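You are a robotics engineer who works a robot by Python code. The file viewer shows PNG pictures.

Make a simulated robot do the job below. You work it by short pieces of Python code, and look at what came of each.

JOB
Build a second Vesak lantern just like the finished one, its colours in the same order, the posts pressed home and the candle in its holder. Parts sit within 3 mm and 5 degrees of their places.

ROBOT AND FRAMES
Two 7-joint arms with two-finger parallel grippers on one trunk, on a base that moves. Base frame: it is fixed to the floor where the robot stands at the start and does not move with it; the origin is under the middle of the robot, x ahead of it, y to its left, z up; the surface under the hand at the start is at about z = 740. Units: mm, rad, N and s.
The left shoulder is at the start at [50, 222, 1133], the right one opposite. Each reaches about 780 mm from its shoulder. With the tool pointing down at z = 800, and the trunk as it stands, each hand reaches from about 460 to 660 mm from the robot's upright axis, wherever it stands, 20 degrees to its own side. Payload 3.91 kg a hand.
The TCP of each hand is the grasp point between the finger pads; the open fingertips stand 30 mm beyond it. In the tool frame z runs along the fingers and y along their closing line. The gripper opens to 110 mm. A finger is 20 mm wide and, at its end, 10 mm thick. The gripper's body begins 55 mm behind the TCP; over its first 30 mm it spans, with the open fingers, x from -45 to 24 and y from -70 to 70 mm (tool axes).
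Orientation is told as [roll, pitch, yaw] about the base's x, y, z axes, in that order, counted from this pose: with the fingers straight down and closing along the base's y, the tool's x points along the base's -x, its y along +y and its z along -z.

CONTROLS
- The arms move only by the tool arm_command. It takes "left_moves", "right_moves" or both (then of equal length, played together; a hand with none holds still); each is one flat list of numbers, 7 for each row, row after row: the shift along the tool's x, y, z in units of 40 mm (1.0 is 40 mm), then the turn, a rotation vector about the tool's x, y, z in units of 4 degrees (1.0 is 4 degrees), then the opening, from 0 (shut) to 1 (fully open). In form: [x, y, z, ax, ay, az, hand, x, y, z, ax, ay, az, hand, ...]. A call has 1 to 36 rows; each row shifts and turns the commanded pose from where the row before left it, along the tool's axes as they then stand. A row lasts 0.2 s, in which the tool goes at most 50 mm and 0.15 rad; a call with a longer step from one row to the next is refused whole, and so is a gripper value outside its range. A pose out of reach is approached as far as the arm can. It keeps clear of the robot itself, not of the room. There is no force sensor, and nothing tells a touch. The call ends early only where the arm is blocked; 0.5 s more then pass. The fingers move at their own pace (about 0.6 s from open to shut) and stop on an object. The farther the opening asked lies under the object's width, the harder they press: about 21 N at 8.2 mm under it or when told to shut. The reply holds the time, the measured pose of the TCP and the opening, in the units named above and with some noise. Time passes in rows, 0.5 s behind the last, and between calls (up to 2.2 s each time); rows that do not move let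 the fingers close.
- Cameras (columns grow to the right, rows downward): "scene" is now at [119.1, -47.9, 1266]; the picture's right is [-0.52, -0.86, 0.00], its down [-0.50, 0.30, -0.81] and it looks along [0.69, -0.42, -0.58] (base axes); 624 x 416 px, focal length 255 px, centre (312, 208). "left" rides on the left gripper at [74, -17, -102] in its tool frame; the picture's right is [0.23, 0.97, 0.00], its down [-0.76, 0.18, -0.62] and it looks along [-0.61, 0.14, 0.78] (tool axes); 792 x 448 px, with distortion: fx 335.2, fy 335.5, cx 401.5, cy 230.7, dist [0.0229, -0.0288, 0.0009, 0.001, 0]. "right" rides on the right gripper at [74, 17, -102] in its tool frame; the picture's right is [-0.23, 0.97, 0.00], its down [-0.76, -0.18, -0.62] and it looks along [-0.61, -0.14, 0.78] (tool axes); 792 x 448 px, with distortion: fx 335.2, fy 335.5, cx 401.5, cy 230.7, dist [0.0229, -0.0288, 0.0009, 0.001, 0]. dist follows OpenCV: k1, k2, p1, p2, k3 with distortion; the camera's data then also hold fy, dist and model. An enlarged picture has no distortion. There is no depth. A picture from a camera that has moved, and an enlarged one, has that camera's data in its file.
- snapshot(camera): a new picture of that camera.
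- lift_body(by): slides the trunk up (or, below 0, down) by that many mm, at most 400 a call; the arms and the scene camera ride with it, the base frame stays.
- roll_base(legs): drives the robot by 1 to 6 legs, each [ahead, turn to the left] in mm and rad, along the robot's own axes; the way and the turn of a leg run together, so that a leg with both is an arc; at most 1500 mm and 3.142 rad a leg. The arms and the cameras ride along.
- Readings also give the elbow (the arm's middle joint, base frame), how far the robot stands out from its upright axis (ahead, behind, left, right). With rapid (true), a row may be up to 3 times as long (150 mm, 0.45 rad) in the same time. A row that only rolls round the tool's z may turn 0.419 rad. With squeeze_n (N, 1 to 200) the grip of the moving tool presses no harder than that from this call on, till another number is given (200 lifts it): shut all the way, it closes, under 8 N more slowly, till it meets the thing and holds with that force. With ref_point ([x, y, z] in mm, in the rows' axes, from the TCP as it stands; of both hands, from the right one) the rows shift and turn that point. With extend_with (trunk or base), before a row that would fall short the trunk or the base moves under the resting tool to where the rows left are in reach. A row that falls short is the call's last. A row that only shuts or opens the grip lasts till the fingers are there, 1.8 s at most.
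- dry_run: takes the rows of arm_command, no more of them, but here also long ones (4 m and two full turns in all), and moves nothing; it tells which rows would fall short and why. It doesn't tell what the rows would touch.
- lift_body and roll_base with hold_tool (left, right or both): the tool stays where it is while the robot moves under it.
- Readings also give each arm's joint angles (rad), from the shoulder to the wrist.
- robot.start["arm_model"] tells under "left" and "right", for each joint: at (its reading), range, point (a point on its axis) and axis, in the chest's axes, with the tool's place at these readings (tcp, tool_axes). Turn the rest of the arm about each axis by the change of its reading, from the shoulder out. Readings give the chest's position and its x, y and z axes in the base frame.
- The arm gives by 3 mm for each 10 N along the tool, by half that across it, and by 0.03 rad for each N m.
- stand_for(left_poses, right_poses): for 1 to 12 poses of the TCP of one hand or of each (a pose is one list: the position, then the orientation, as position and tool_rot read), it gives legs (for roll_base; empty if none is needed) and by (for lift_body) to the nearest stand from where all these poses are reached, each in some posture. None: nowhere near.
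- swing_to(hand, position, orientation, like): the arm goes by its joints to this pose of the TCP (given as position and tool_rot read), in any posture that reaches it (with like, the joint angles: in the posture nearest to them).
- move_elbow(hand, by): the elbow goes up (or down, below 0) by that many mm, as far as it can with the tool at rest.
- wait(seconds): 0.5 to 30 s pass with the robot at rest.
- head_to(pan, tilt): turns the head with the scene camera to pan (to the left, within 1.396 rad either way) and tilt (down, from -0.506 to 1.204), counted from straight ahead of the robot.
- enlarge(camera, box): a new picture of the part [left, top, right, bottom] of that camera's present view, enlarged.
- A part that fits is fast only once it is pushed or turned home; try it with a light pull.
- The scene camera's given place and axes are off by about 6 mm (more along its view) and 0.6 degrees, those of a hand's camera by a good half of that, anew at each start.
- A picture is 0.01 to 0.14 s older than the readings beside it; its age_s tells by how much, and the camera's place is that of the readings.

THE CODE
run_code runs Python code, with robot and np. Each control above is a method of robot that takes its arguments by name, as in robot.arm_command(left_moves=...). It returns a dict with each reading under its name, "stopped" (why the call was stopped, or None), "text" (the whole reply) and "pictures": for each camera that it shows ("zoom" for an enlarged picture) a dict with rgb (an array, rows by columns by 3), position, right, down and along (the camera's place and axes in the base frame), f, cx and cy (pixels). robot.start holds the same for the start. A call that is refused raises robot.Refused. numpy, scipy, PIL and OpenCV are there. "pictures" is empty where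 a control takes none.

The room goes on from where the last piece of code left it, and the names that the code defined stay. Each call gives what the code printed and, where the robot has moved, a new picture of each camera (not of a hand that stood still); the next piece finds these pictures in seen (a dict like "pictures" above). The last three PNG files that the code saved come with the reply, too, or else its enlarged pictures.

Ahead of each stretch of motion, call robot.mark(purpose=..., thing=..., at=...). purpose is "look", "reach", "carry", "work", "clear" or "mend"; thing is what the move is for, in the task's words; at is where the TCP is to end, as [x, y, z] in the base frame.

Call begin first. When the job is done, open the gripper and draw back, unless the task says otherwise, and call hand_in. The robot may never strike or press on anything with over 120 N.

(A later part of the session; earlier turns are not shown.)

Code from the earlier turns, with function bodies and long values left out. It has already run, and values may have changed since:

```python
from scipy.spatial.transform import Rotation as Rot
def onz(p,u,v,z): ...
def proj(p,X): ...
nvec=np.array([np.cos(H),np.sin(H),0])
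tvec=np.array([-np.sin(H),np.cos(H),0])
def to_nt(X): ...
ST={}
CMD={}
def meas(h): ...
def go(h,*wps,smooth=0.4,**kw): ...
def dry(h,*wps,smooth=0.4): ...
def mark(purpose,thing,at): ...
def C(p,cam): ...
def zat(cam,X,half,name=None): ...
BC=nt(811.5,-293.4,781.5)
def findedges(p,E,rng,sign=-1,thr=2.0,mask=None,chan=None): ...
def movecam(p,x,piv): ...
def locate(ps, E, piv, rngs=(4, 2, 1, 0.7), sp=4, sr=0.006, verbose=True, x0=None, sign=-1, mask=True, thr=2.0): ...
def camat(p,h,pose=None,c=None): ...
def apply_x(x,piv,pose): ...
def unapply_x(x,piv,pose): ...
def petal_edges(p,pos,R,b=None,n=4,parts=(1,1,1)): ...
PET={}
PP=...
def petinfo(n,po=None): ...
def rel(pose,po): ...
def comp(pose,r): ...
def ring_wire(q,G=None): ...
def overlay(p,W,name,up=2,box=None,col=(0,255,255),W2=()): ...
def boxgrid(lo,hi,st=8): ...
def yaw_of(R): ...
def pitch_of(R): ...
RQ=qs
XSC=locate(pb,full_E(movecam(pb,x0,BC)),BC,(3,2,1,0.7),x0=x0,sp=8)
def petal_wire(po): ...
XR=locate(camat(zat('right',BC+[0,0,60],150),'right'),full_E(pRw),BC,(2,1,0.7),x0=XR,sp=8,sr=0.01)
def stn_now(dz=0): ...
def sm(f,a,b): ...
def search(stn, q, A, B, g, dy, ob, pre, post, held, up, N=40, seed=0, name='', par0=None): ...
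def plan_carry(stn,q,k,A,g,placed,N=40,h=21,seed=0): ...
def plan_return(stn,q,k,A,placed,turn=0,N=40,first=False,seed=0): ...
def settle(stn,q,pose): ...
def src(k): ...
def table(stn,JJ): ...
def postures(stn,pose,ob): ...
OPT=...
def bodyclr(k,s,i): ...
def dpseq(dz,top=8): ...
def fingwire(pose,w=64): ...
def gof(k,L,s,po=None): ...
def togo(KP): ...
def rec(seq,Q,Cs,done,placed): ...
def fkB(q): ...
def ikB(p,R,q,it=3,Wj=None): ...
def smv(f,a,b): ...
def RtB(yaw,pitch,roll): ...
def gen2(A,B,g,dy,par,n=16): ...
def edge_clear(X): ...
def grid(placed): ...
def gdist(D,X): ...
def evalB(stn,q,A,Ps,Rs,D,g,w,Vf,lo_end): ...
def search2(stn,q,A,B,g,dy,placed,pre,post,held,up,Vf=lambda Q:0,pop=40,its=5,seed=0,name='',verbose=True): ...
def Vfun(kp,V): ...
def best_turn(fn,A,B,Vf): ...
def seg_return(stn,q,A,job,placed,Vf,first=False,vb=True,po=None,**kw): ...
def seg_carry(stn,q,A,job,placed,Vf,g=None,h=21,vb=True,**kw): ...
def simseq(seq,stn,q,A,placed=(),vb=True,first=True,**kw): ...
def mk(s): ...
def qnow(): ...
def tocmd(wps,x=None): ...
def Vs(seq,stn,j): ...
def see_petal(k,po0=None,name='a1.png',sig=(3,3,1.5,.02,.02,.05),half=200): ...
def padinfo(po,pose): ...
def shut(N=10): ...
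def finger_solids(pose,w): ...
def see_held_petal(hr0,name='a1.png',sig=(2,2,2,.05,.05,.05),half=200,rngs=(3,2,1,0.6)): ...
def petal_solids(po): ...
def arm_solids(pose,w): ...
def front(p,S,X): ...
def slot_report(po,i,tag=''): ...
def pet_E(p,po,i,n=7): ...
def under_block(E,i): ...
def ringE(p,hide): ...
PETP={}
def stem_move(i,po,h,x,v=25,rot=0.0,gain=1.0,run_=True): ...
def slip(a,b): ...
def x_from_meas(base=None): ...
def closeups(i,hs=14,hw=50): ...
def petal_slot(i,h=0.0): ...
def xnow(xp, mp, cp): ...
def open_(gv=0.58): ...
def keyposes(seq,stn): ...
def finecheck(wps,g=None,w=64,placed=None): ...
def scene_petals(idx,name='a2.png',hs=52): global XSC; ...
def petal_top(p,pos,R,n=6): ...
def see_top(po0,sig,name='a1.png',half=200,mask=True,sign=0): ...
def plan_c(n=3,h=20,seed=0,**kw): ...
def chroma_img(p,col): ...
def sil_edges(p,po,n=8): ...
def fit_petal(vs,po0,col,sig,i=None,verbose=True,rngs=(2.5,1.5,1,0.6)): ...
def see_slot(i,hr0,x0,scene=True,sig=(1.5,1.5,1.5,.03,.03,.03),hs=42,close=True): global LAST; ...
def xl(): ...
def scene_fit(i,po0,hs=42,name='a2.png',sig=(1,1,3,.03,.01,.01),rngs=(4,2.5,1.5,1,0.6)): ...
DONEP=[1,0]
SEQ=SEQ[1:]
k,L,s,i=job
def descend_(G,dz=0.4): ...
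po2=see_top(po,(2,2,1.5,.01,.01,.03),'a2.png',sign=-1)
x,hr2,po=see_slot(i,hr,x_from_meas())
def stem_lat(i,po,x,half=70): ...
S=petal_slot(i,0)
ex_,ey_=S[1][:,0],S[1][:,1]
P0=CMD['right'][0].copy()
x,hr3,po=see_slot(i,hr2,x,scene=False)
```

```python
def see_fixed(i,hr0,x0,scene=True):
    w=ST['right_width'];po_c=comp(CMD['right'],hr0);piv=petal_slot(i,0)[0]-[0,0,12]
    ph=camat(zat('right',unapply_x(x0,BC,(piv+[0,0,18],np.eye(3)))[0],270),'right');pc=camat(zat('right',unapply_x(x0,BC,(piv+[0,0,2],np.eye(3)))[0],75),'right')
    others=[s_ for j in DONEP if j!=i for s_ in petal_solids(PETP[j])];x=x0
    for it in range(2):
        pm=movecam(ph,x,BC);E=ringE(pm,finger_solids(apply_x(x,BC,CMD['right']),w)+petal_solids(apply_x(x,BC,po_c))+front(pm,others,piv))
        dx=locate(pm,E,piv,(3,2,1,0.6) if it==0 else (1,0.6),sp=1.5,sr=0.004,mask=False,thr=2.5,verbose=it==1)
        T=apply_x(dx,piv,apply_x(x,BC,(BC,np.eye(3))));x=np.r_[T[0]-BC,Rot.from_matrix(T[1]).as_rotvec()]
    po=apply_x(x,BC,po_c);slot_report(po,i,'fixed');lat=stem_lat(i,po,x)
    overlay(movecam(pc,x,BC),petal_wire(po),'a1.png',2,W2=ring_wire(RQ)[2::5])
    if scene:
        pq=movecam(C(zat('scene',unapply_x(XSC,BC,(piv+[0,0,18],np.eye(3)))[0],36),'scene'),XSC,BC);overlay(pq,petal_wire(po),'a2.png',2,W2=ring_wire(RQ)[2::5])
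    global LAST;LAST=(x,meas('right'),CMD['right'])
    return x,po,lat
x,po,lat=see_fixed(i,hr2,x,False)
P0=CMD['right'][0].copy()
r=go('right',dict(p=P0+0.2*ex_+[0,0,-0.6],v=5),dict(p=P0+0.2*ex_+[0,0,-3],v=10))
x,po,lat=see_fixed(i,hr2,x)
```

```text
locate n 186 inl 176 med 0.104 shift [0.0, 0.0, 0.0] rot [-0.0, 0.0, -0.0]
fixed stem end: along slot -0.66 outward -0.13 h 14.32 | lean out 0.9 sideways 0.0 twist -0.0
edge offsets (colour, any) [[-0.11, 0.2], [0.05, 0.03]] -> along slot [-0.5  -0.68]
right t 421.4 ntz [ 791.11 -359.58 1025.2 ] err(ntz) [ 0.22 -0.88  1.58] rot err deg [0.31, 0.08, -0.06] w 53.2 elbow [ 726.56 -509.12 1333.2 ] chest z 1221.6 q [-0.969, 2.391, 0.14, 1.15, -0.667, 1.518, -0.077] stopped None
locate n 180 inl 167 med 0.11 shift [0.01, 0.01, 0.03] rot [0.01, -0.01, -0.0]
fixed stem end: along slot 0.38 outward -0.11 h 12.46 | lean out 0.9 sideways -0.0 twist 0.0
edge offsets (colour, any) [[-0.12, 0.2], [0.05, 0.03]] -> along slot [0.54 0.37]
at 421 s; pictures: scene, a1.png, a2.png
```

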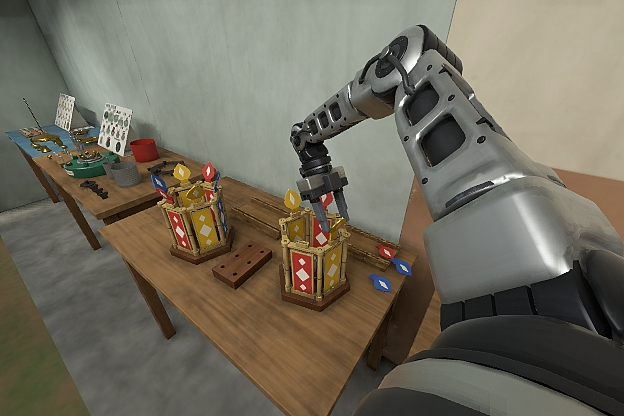

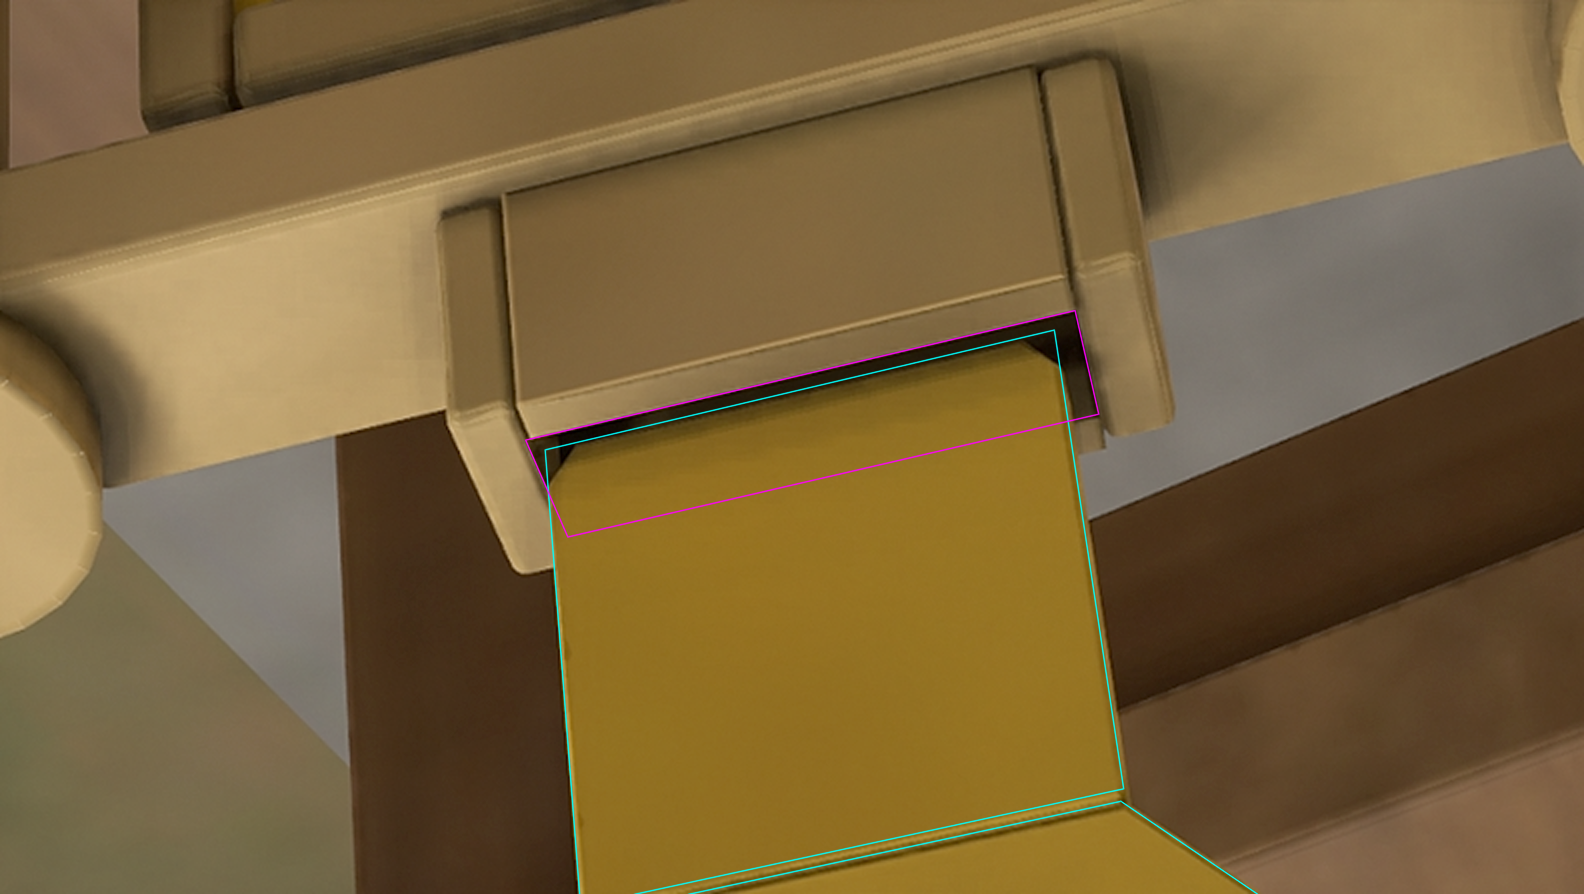

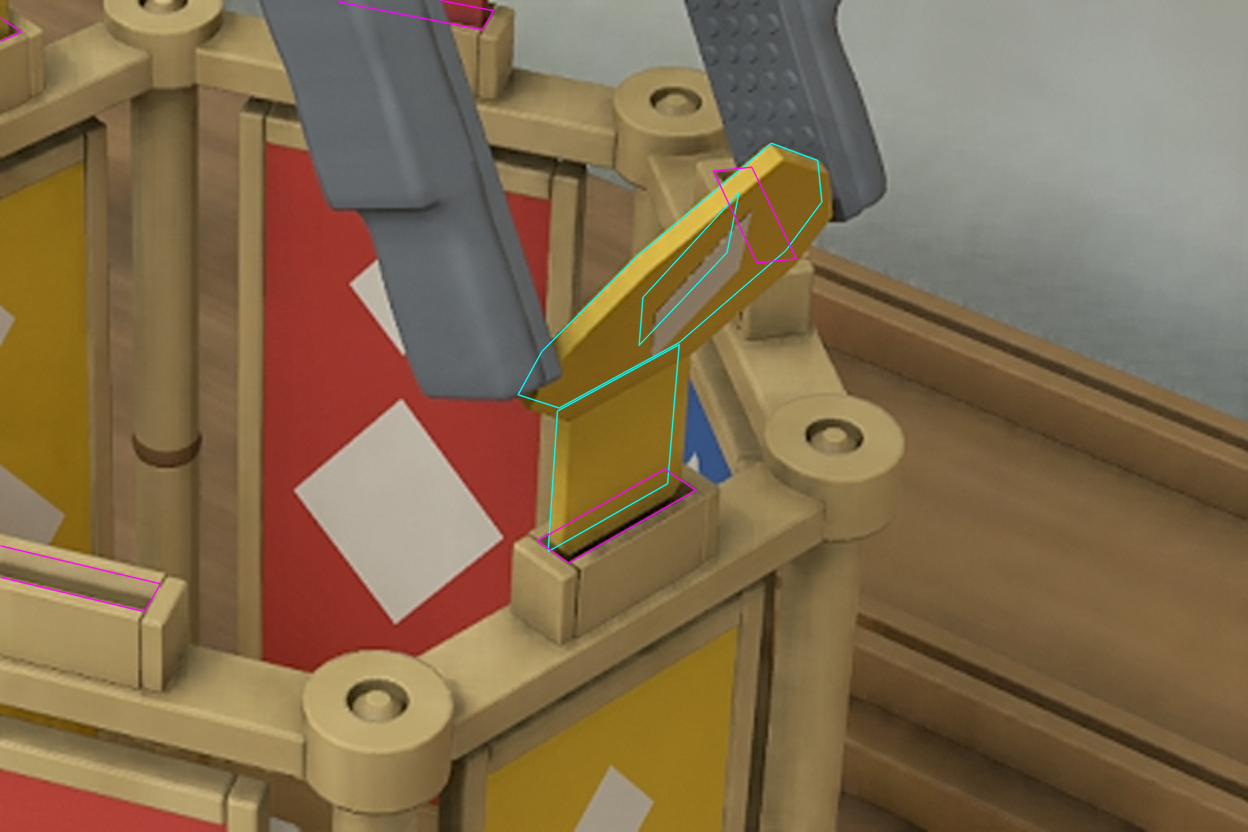

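```python
P0=CMD['right'][0].copy()
r=go('right',dict(p=P0-0.1*ex_+[0,0,-3],v=10),dict(p=P0-0.35*ex_+[0,0,-11.9],v=15),dict(T=0.2))
x,po,lat=see_fixed(i,hr2,x)
```

```text
right t 423.1 ntz [ 791.45 -358.43 1014.  ] err(ntz) [0.22 0.34 2.28] rot err deg [0.19, 0.1, -0.06] w 53.2 elbow [ 727.07 -506.23 1322.5 ] chest z 1221.6 q [-1.004, 2.391, 0.147, 1.138, -0.663, 1.497, -0.08] stopped None
locate n 179 inl 170 med 0.085 shift [0.0, 0.01, 0.01] rot [-0.02, -0.01, 0.01]
fixed stem end: along slot -0.26 outward -0.34 h 0.38 | lean out 0.8 sideways 0.0 twist 0.0
edge offsets (colour, any) [[-0.09, 0.18], [0.04, 0.02]] -> along slot [-0.12 -0.27]
at 423 s; pictures: scene, right, a1.png, a2.png
```

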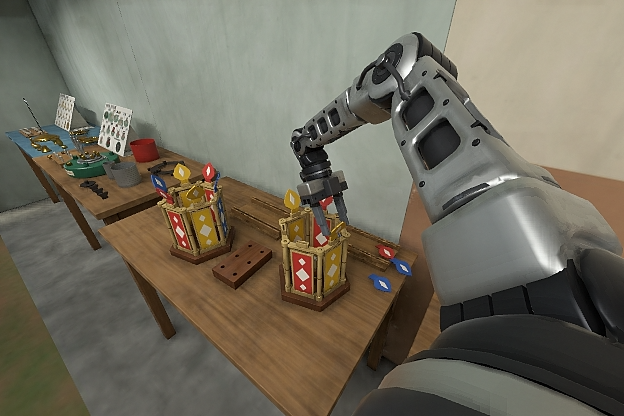

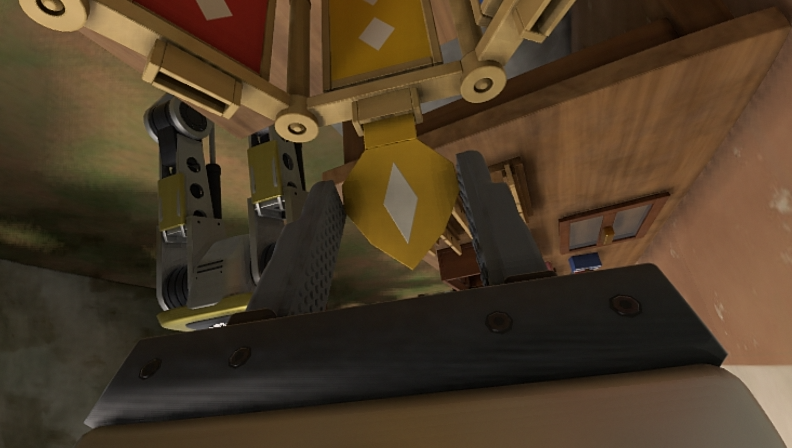

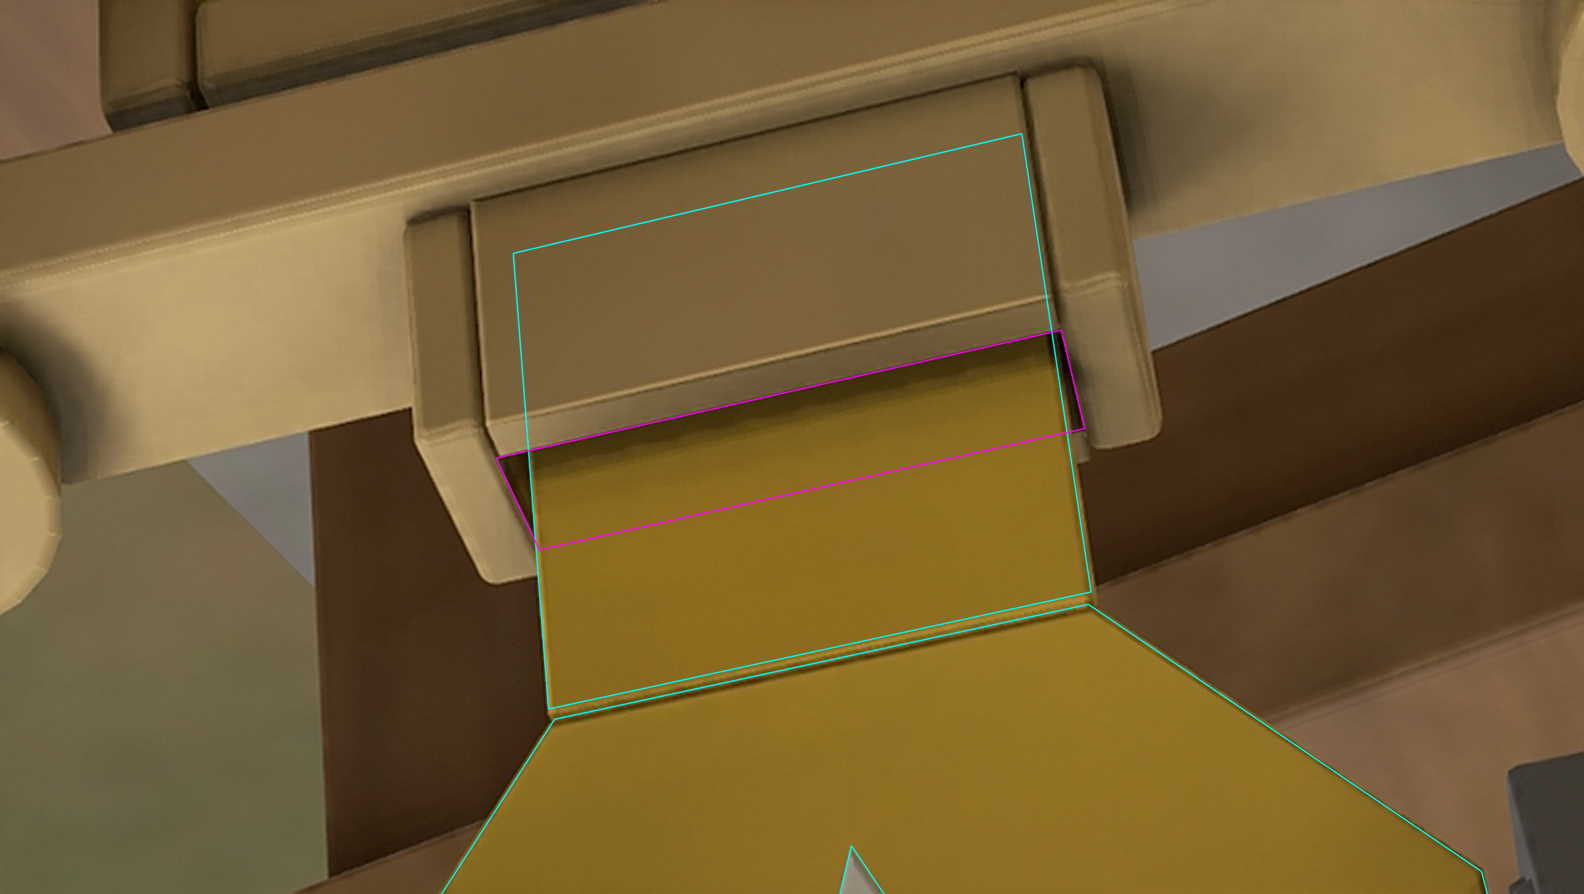

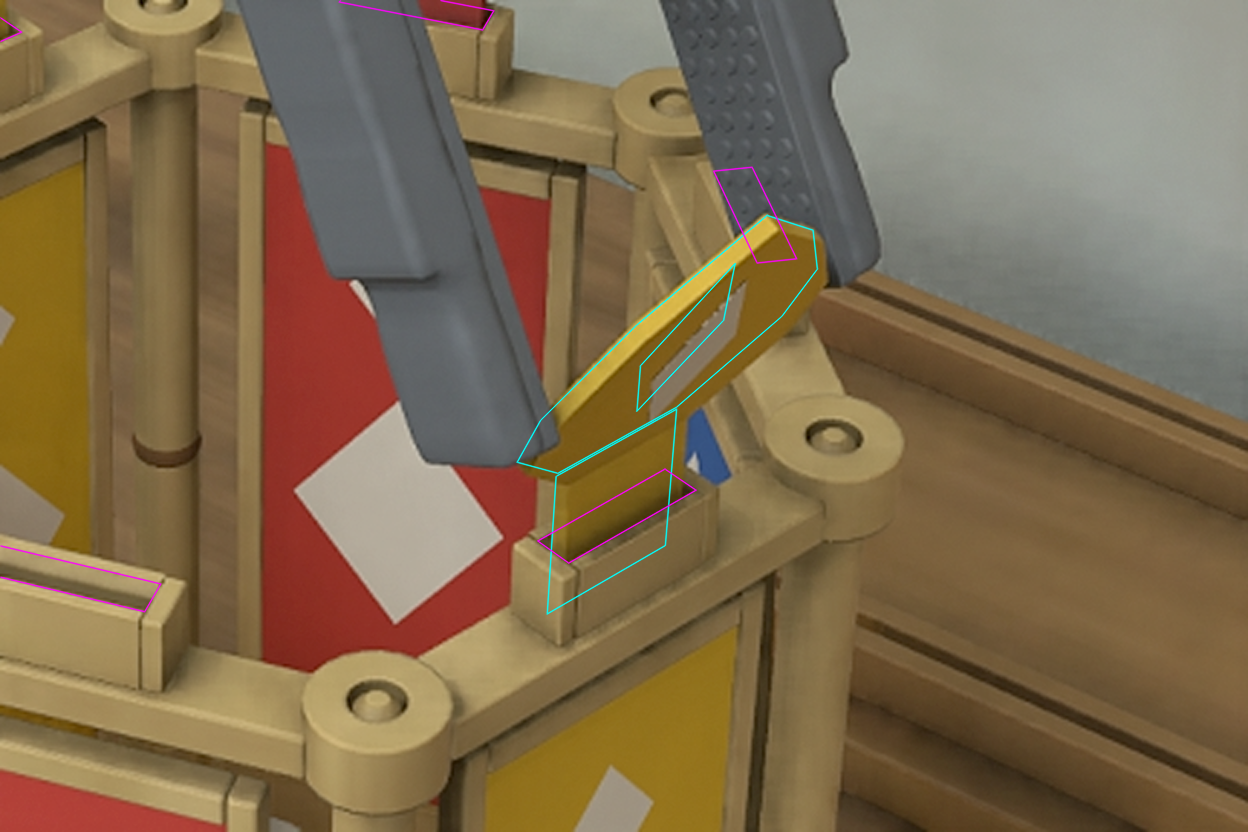

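```python
mark('clear','yellow petal',CMD['right'][0]-CMD['right'][1][:,2]*26+[0,0,14])
r=open_()
x,hr5,po=see_slot(i,hr2,x,sig=(.5,.5,1,.05,.05,.05));PETP[3]=po;DONEP=[1,0,3];SEQ=SEQ[1:]
A=apply_x(XR,BC,CMD['right'])
OPT['pb2']=[(24,1),(30,-1)]
for dz in (0,-50):
    stn=stn_now(dz);qq=settle(stn,qnow(),A)
    for sq in ('pr2-4 pb2+5 pb1-2','pr2-4 pb2-5 pb1-2'):
        print(dz,sq);print(simseq(mk(sq),stn,qq,A,DONEP,first=False))
```

```text
right t 423.7 ntz [ 791.5 -358.3 1014.1] err(ntz) [0.27 0.48 2.38] rot err deg [0.05, -0.02, -0.03] w 64.1 elbow [ 723.64 -504.09 1325.6 ] chest z 1221.6 q [-1.005, 2.395, 0.147, 1.136, -0.663, 1.499, -0.079] stopped None
locate n 180 inl 171 med 0.088 shift [-0.01, 0.03, 0.04] rot [-0.07, -0.02, 0.02]
fit n 133 inl 117 med 0.091
hand  stem end: along slot -0.94 outward -2.82 h 1.27 | lean out 5.8 sideways 0.7 twist 1.8
locate n 222 inl 204 med 0.084 shift [-0.21, 0.05, 0.13] rot [-0.07, -0.04, -0.03]
fit n 210 inl 180 med 0.116
both  stem end: along slot -0.33 outward -0.57 h 0.37 | lean out 3.7 sideways -0.4 twist 0.3
offset of this pose [ 5.3  -5.55  0.35]
0 pr2-4 pb2+5 pb1-2
to pr2  c 4.6 T 2.5 dy  -15 body 75 fing 26 room 76 | e 0.0 v 0.7 m 0.14/0.48 arm 178 | e 0.0 v 0.8 m 0.15/0.48 arm 178 [0.0, 1.25, -0.51, 0.73, -0.74, 0.43, -0.93] [796.0, -695.0, 1117.0]
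pr2>4   c 5.6 T 2.8 dy  -45 body 65 fing 26 room 76 | e 0.0 v 1.1 m 0.21/0.21 arm 180 | e 0.0 v 1.1 m 0.19/0.19 arm 180 [-0.94, 2.34, 0.15, 1.14, -0.25, 1.39, 0.79] [741.0, -528.0, 1328.0]
to pb2  c 5.9 T 3.4 dy -117 body 76 fing 29 room 52 | e 0.1 v 0.8 m 0.20/0.36 arm 138 | e 0.1 v 1.0 m 0.20/0.36 arm 138 [-0.0, 1.27, -0.52, 0.61, -0.87, 0.81, 2.01] [799.0, -695.0, 1123.0]
pb2>5   c 9.8 T 6.4 dy  237 body 39 fing 35 room 51 | e 0.2 v 1.7 m 0.35/0.92 arm 130 | e 0.1 v 1.7 m 0.35/0.92 arm 130 [0.98, 1.31, -1.19, 1.17, -0.5, 1.03, -1.55] [804.0, -630.0, 1174.0]
to pb1  c 4.9 T 2.7 dy  -63 body 32 fing 31 room 48 | e 0.0 v 1.2 m 0.42/0.42 arm 144 | e 0.0 v 1.2 m 0.42/0.42 arm 144 [0.88, 1.59, -2.01, 1.39, 1.18, 0.21, -2.58] [814.0, -709.0, 1206.0]
pb1>2   c 20.5 T 3.0 dy   63 body 43 fing 44 room 47 | e 0.5 v 2.6 m 0.14/0.14 arm 147 | e 57.6 v 2.7 m 0.02/0.02 arm 147 [-1.01, 2.36, 0.32, 1.21, -1.32, 1.45, -0.79] [736.0, -516.0, 1319.0]
51.23577696988728
0 pr2-4 pb2-5 pb1-2
to pr2  c 4.6 T 2.5 dy  -15 body 75 fing 26 room 76 | e 0.0 v 0.7 m 0.14/0.48 arm 178 | e 0.0 v 0.8 m 0.15/0.48 arm 178 [0.0, 1.25, -0.51, 0.73, -0.74, 0.43, -0.93] [796.0, -695.0, 1117.0]
pr2>4   c 5.6 T 2.8 dy  -45 body 65 fing 26 room 76 | e 0.0 v 1.1 m 0.21/0.21 arm 180 | e 0.0 v 1.1 m 0.19/0.19 arm 180 [-0.94, 2.34, 0.15, 1.14, -0.25, 1.39, 0.79] [741.0, -528.0, 1328.0]
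to pb2  c 5.4 T 2.8 dy   63 body 76 fing 29 room 41 | e 0.0 v 1.1 m 0.20/0.40 arm 151 | e 0.0 v 1.0 m 0.20/0.40 arm 151 [0.19, 1.36, -1.12, 0.65, -0.16, 0.69, -1.46] [805.0, -690.0, 1144.0]
pb2>5   c 7.2 T 4.0 dy -123 body 34 fing 30 room 39 | e 0.0 v 1.4 m 0.39/0.91 arm 141 | e 0.0 v 1.4 m 0.37/0.88 arm 137 [0.77, 1.26, -0.8, 1.2, -0.83, 1.09, 1.81] [801.0, -631.0, 1156.0]
to pb1  c 7.0 T 4.7 dy  117 body 41 fing 27 room 48 | e 0.0 v 0.8 m 0.58/0.76 arm 148 | e 0.0 v 0.9 m 0.56/0.77 arm 148 [0.67, 1.59, -1.8, 1.39, -1.95, -0.22, 0.55] [814.0, -708.0, 1206.0]
pb1>2   c 7.7 T 3.7 dy   63 body 43 fing 37 room 47 | e 0.0 v 1.2 m 0.14/0.14 arm 147 | e 0.2 v 1.3 m 0.14/0.14 arm 147 [-0.99, 2.42, 0.2, 1.21, -1.21, 1.38, -0.81] [723.0, -508.0, 1329.0]
37.649969654313246
-50 pr2-4 pb2+5 pb1-2
to pr2  c 4.8 T 2.5 dy  -15 body 75 fing 28 room 71 | e 0.0 v 1.1 m 0.12/0.69 arm 165 | e 0.0 v 1.0 m 0.13/0.69 arm 165 [0.21, 1.5, -1.02, 0.94, -0.27, 0.34, -1.05] [813.0, -695.0, 1136.0]
pr2>4   c 5.8 T 2.9 dy  -45 body 65 fing 39 room 55 | e 0.0 v 1.0 m 0.28/0.29 arm 160 | e 0.1 v 1.3 m 0.28/0.28 arm 160 [-0.85, 2.28, 0.26, 1.14, -0.39, 1.51, 0.91] [750.0, -549.0, 1287.0]
to pb2  c 5.6 T 3.4 dy -117 body 76 fing 35 room 52 | e 0.0 v 0.7 m 0.27/0.59 arm 151 | e 0.0 v 0.6 m 0.27/0.59 arm 151 [-0.09, 1.51, -0.74, 0.84, -0.5, 0.72, 2.0] [813.0, -702.0, 1139.0]
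pb2>5   c 8.7 T 6.5 dy  237 body 39 fing 34 room 52 | e 0.0 v 0.8 m 0.50/0.84 arm 121 | e 0.1 v 0.8 m 0.53/0.78 arm 116 [0.65, 1.25, -0.53, 1.23, -0.85, 1.17, -1.28] [801.0, -637.0, 1100.0]
to pb1  c 5.0 T 2.5 dy  -63 body 31 fing 29 room 48 | e 0.1 v 1.5 m 0.60/0.73 arm 140 | e 0.0 v 1.2 m 0.59/0.74 arm 140 [0.84, 1.74, -1.84, 1.54, 0.59, 0.11, -2.05] [811.0, -741.0, 1188.0]
pb1>2   c 22.2 T 3.2 dy   63 body 43 fing 28 room 47 | e 0.1 v 2.3 m 0.02/0.02 arm 147 | e 97.6 v 2.6 m 0.02/0.02 arm 147 [-0.85, 2.54, 0.0, 1.22, -1.03, 1.36, -0.91] [698.0, -507.0, 1318.0]
52.185964092975695
-50 pr2-4 pb2-5 pb1-2
to pr2  c 4.8 T 2.5 dy  -15 body 75 fing 28 room 71 | e 0.0 v 1.1 m 0.12/0.69 arm 165 | e 0.0 v 1.0 m 0.13/0.69 arm 165 [0.21, 1.5, -1.02, 0.94, -0.27, 0.34, -1.05] [813.0, -695.0, 1136.0]
pr2>4   c 5.8 T 2.9 dy  -45 body 65 fing 39 room 55 | e 0.0 v 1.0 m 0.28/0.29 arm 160 | e 0.1 v 1.3 m 0.28/0.28 arm 160 [-0.85, 2.28, 0.26, 1.14, -0.39, 1.51, 0.91] [750.0, -549.0, 1287.0]
to pb2  c 5.6 T 2.9 dy   63 body 76 fing 31 room 41 | e 0.0 v 1.1 m 0.28/0.62 arm 153 | e 0.0 v 1.1 m 0.28/0.62 arm 153 [0.53, 1.55, -1.54, 0.87, -0.07, 0.64, -1.43] [814.0, -700.0, 1149.0]
pb2>5   c 6.7 T 3.9 dy -123 body 34 fing 29 room 39 | e 0.0 v 1.1 m 0.32/0.88 arm 120 | e 0.0 v 1.1 m 0.31/0.87 arm 120 [1.0, 1.33, -0.99, 1.25, -0.8, 1.12, 1.89] [807.0, -634.0, 1133.0]
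to pb1  c 7.1 T 4.4 dy  117 body 41 fing 38 room 48 | e 0.1 v 1.3 m 0.23/0.23 arm 148 | e 0.1 v 1.3 m 0.33/0.33 arm 148 [1.54, 1.83, -2.34, 1.54, -0.99, 0.15, -0.64] [803.0, -776.0, 1159.0]
pb1>2   c 20.1 T 3.3 dy   63 body 43 fing 39 room 47 | e 0.7 v 2.7 m 0.23/0.23 arm 147 | e 84.4 v 2.4 m 0.02/0.02 arm 147 [-0.9, 2.34, 0.34, 1.22, -1.34, 1.56, -0.83] [738.0, -531.0, 1287.0]
50.12515549733908
at 424 s; pictures: scene, right, a2.png, a1.png
```

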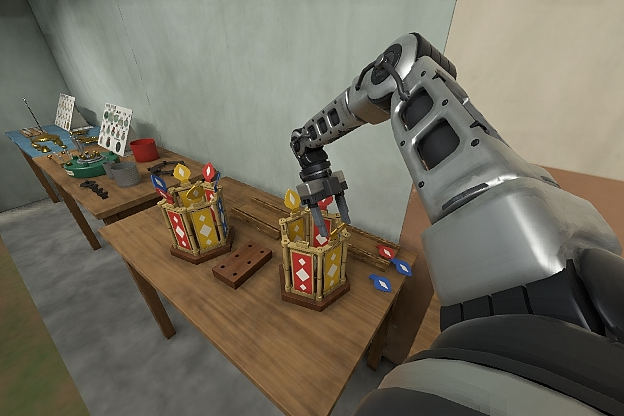

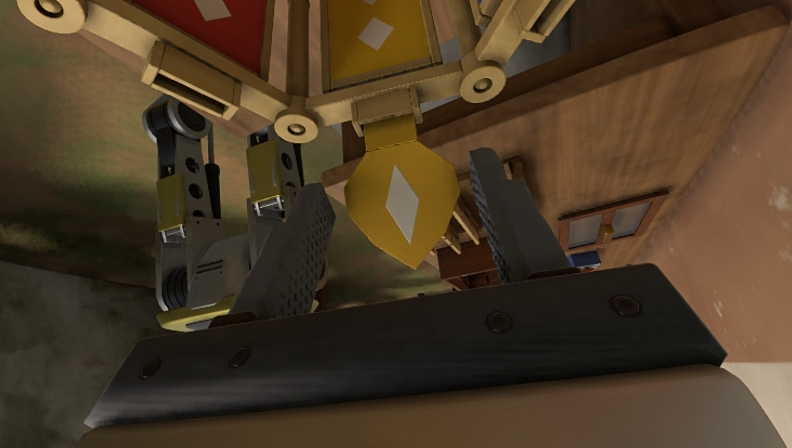

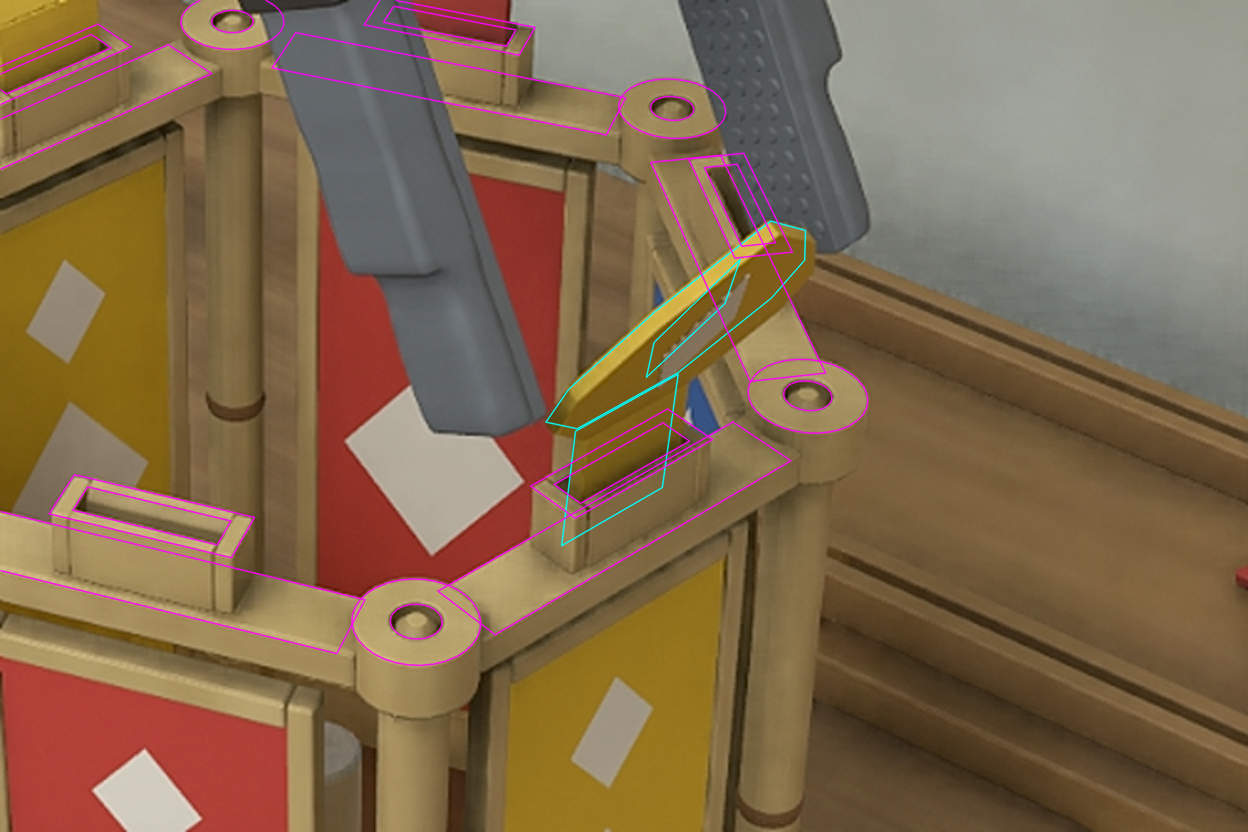

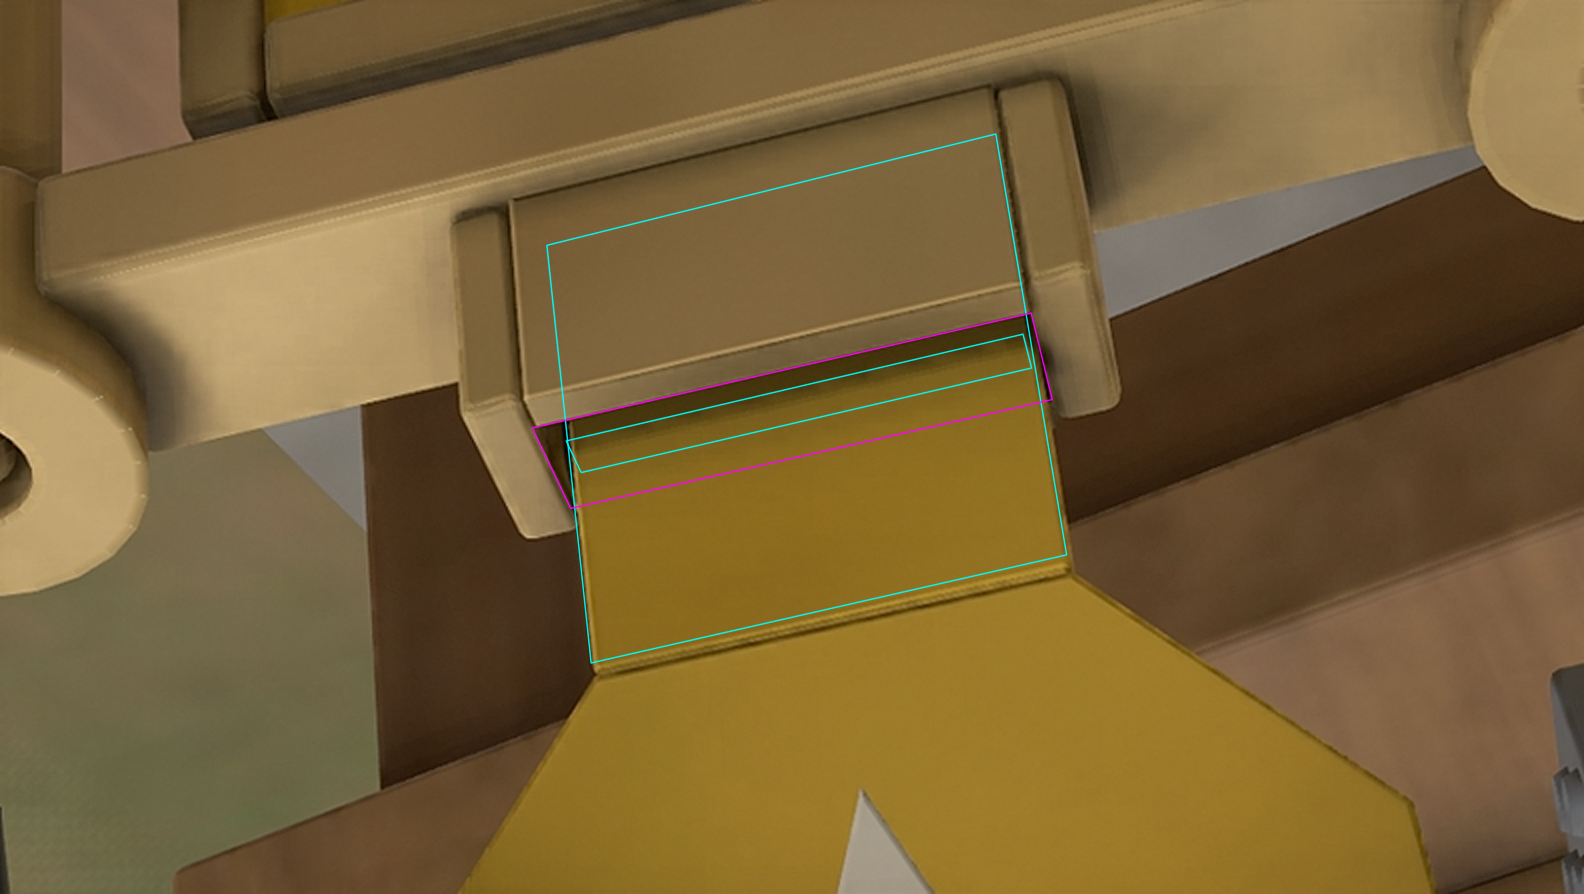

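```python
SEQ=mk('pr2-4 pb2-5 pb1-2');job=SEQ[0];k,L,s,i=job;stn=stn_now()
wps,qe,c=seg_return(stn,qnow(),A,job,DONEP,Vs(SEQ[:2],stn,0),pop=70,its=8)
wc=tocmd(wps);Gp=unapply_x(XR,BC,comp(PET[k],gof(k,L,s)));rd=dry('right',*wc,dict(p=Gp[0],R=Gp[1]));finecheck(wps)
print([(to_nt(w['p']).round().tolist(),round(yaw_of(w['R'])),round(pitch_of(w['R']))) for w in wc[::3]+wc[-1:]])
pzs=movecam(C(zat('scene',unapply_x(XSC,BC,PET['pr2'])[0],45),'scene'),XSC,BC)
overlay(pzs,petal_wire(PET['pr2'])+petal_wire(PET['pb2']),'a2.png',2,W2=fingwire(comp(PET[k],gof(k,L,s)),62))
```

```text
to pr2  c 4.6 T 2.4 dy  -15 body 75 fing 28 room 73 | e 0.0 v 0.7 m 0.14/0.48 arm 172 | e 0.0 v 0.8 m 0.15/0.48 arm 172 [0.01, 1.25, -0.51, 0.73, -0.73, 0.43, -0.94] [797.0, -694.0, 1117.0]
dry 17 every row is in reach
rows: body [52, 61, 76, 91, 100, 95, 91, 92, 101, 104, 107, 111, 118, 120, 120, 120]
rows: fing [5, 13, 23, 26, 25, 30, 46, 47, 54, 73, 93, 114, 126, 123, 118, 117]
[([794.0, -346.0, 1048.0], -102, 29), ([813.0, -352.0, 1058.0], -103, 24), ([878.0, -378.0, 1047.0], -106, 8), ([959.0, -409.0, 986.0], -109, -11), ([1023.0, -434.0, 909.0], -113, -29), ([1041.0, -437.0, 858.0], -117, -39), ([1042.0, -437.0, 819.0], -117, -40)]
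at 424 s; pictures: scene, a2.png
```

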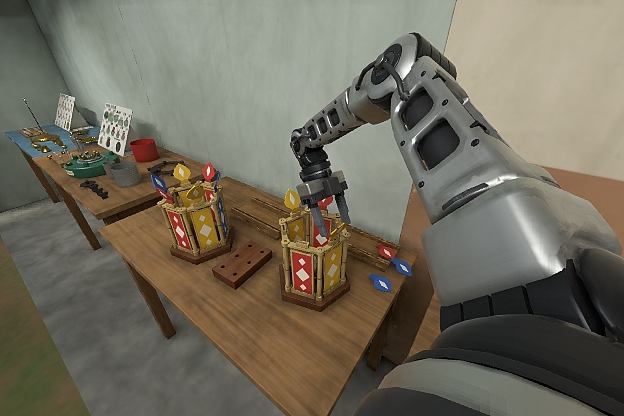

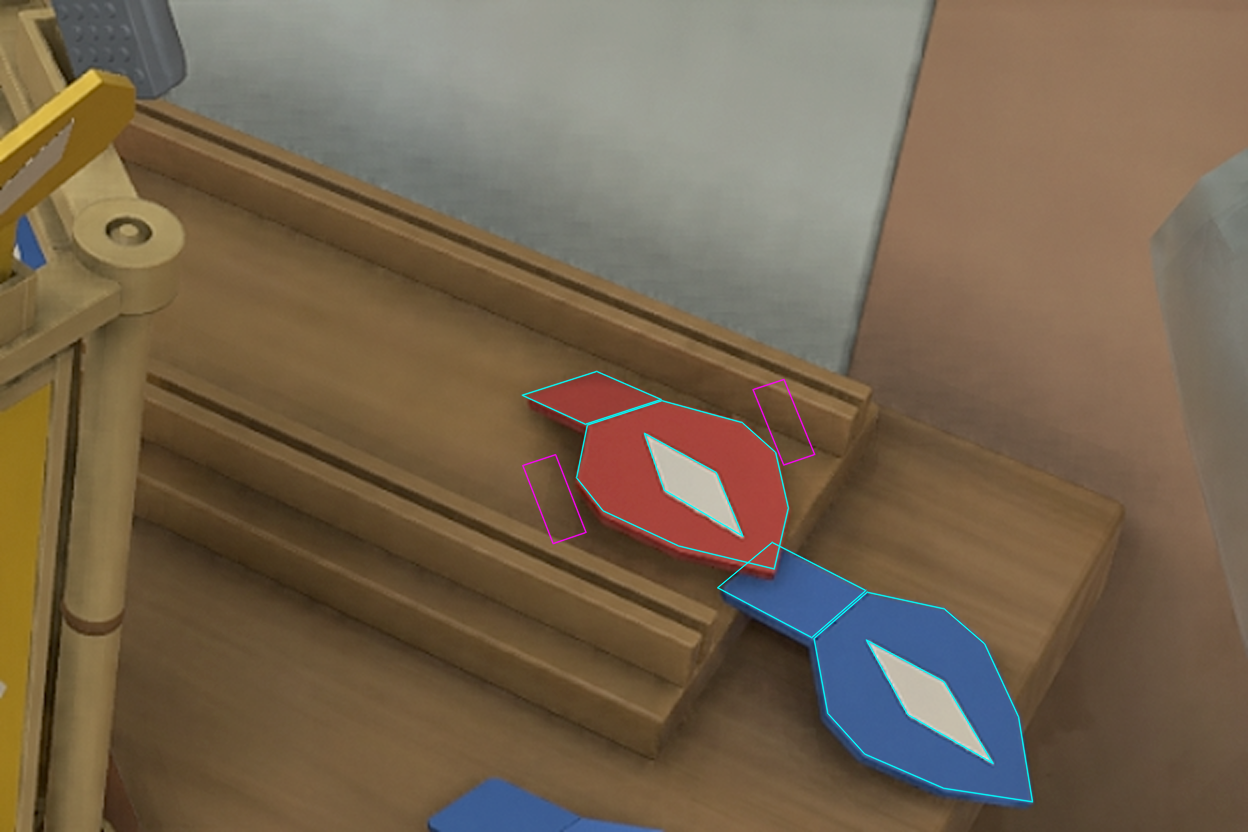

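```python
for j,w in enumerate(wc):
    if j>=8: w['g']=0.58 if j<10 else 0.55
mark('reach','red petal',Gp[0])
r=go('right',*wc);print('predicted',qe.round(2))
po=see_top(unapply_x(XR,BC,PET[k]),(3,3,1.0,.02,.02,.05),None,sign=0);petinfo(k,po)
p=camat(zat('right',po[0]+po[1]@[0,5,20],200),'right')
G=comp(po,gof(k,L,s,po));overlay(p,petal_wire(po),'a1.png',2,W2=fingwire(G,ST['right_width']))
print('grasp',to_nt(G[0]),'from hover',to_nt(G[0]-CMD['right'][0]))
pq=scene_petals([0,1,3],hs=60)
```

```text
right t 427.4 ntz [1040.44 -436.07  818.6 ] err(ntz) [-1.06  0.47  0.06] rot err deg [0.16, 0.05, -0.07] w 60.2 elbow [ 792.35 -689.26 1125.4 ] chest z 1221.6 q [0.017, 1.272, -0.583, 0.749, -0.639, 0.414, -0.97] stopped None
predicted [ 0.01  1.25 -0.51  0.73 -0.73  0.43 -0.94]
fit n 98 inl 98 med 0.03
shift [-1.15 -0.59 -0.05] turn [-0.37 -0.81  0.4 ]
pr2 joint [1057.06 -403.3   763.17] tip [1031.09 -455.23  759.39] wide [1021.24 -414.63  761.59] [1069.5  -438.74  761.34] stem end [1078.44 -387.26  754.12] [1056.98 -376.53  754.23] bearing -116 stem pitch 21 roll 0
grasp [1040.27 -437.15  786.47] from hover [ -1.23  -0.61 -32.07]
locate n 450 inl 413 med 0.095 shift [-0.28, -0.17, 0.2] rot [-0.04, -0.01, -0.04]
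fit n 110 inl 102 med 0.04
slot 0 stem end: along slot 0.09 outward -0.34 h 0.59 | lean out 4.0 sideways 0.0 twist -0.4
fit n 111 inl 110 med 0.059
slot 1 stem end: along slot -0.10 outward -0.16 h 0.81 | lean out 2.6 sideways 0.5 twist 0.5
fit n 109 inl 107 med 0.124
slot 3 stem end: along slot -0.53 outward -0.45 h 0.34 | lean out 3.5 sideways -0.3 twist -0.1
at 427 s; pictures: scene, right, a1.png, a2.png
```

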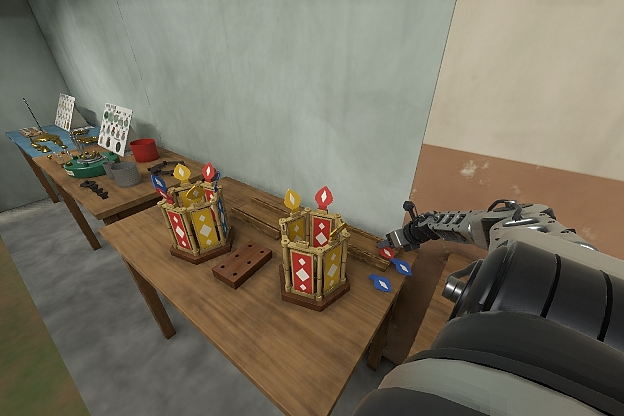

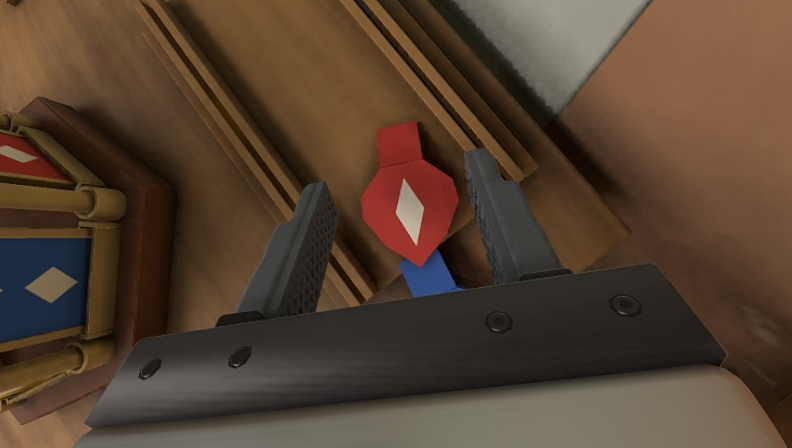

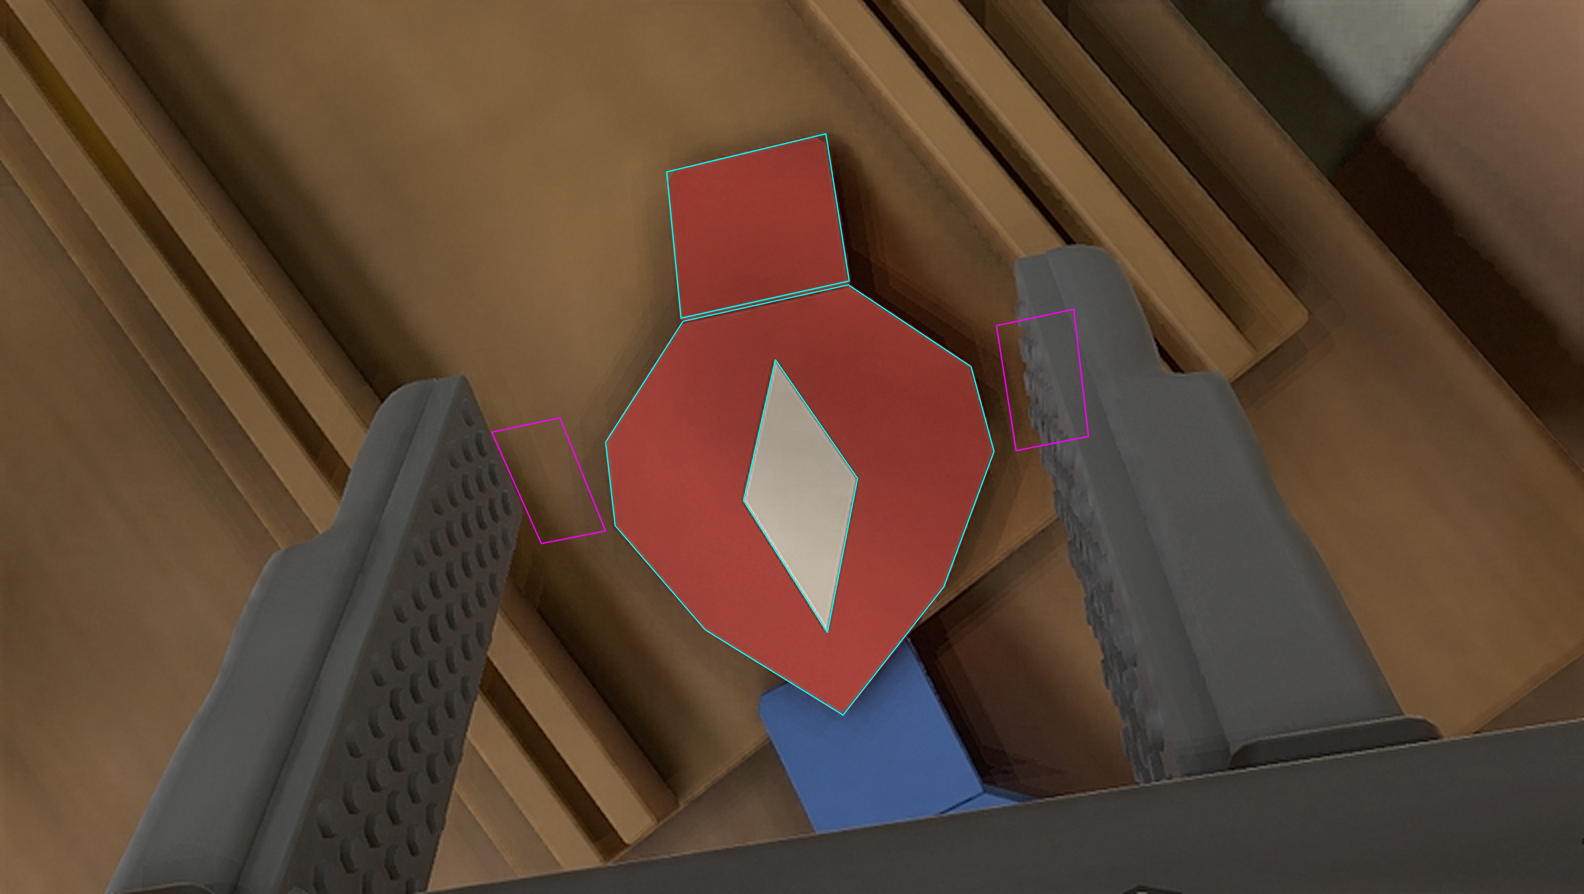

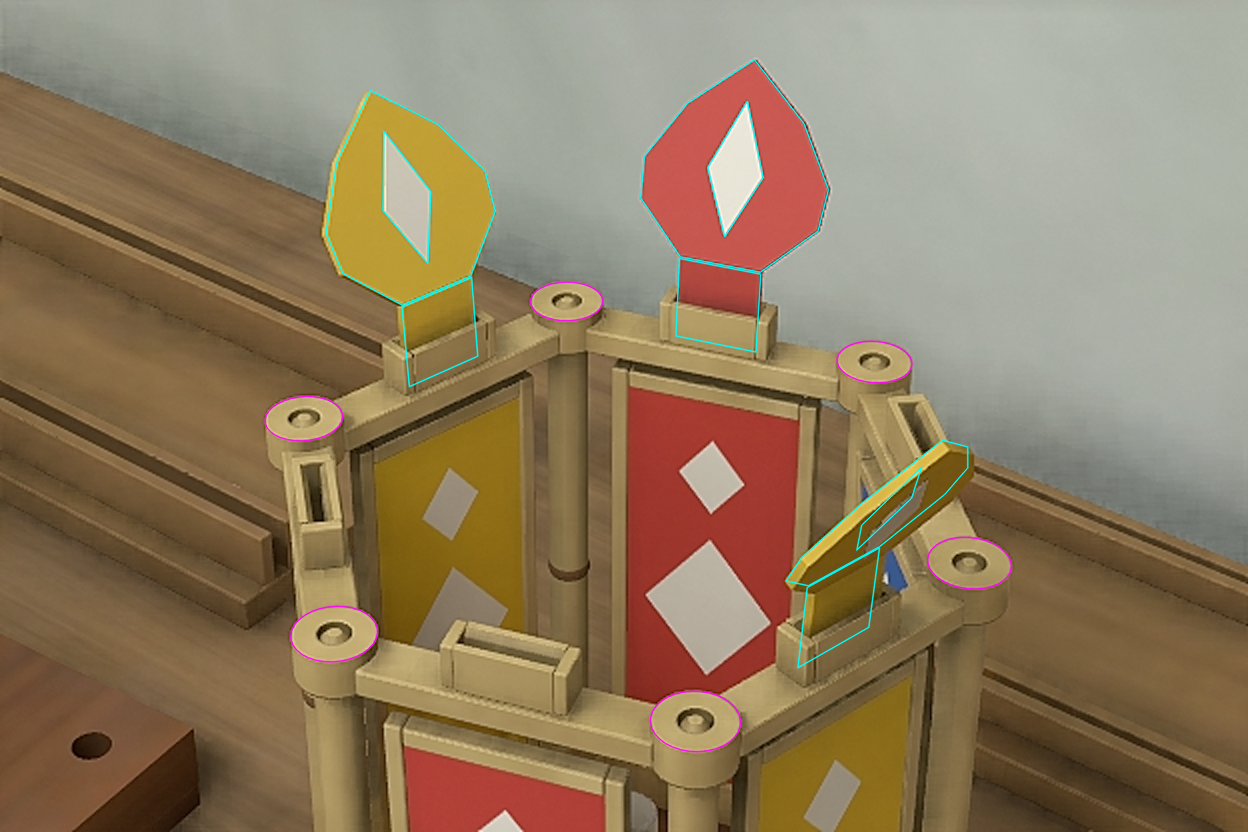

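```python
for zt in (762,766):
    a_,b_=[to_nt(onz(p,u/2,v/2,zt)) for u,v in((657,822),(150,150))];c_,d_=[to_nt(onz(p,u/2,v/2,zt)) for u,v in((1015,245),(815,0))]
    print(zt,a_,b_,c_,d_)
    F=np.vstack([boxgrid((-10,30.1,8),(10,42,30),2),boxgrid((-14,30.1,-20),(14,49,8),2)]);F=np.vstack([F,F*[1,-1,1]])@G[1].T+G[0];F=F[F[:,2]<zt+1.5];Fn=np.c_[F@nvec,F@tvec]
    lin=lambda a,b,t:a[0]+(b[0]-a[0])*(t-a[1])/(b[1]-a[1])
    m1,m2=(Fn[:,0]-lin(a_,b_,Fn[:,1])).min(),(lin(c_,d_,Fn[:,1])-Fn[:,0]).min();print('clear near',m1,'far',m2)
assert min(m1,m2)>2
r=descend_(G,1.2)
po2=see_top(po,(2,2,1.5,.01,.01,.03),'a2.png',sign=0);padinfo(po2,CMD['right'])
```

```text
762 [1000.73 -451.84  762.  ] [ 996.99 -324.03  762.  ] [1088.62 -418.07  762.  ] [1088.04 -373.24  762.  ]
clear near 5.917007154825228 far 2.526301378629796
766 [1002.   -451.87  766.  ] [ 998.34 -326.86  766.  ] [1087.97 -418.84  766.  ] [1087.4  -374.99  766.  ]
clear near 3.447186749023899 far -0.26210503652555417
Traceback (most recent call last):
  File "code249", line 7, in <module>
    assert min(m1,m2)>2
           ^^^^^^^^^^^^
AssertionError
at 427 s; pictures: none, as the robot has not moved
```

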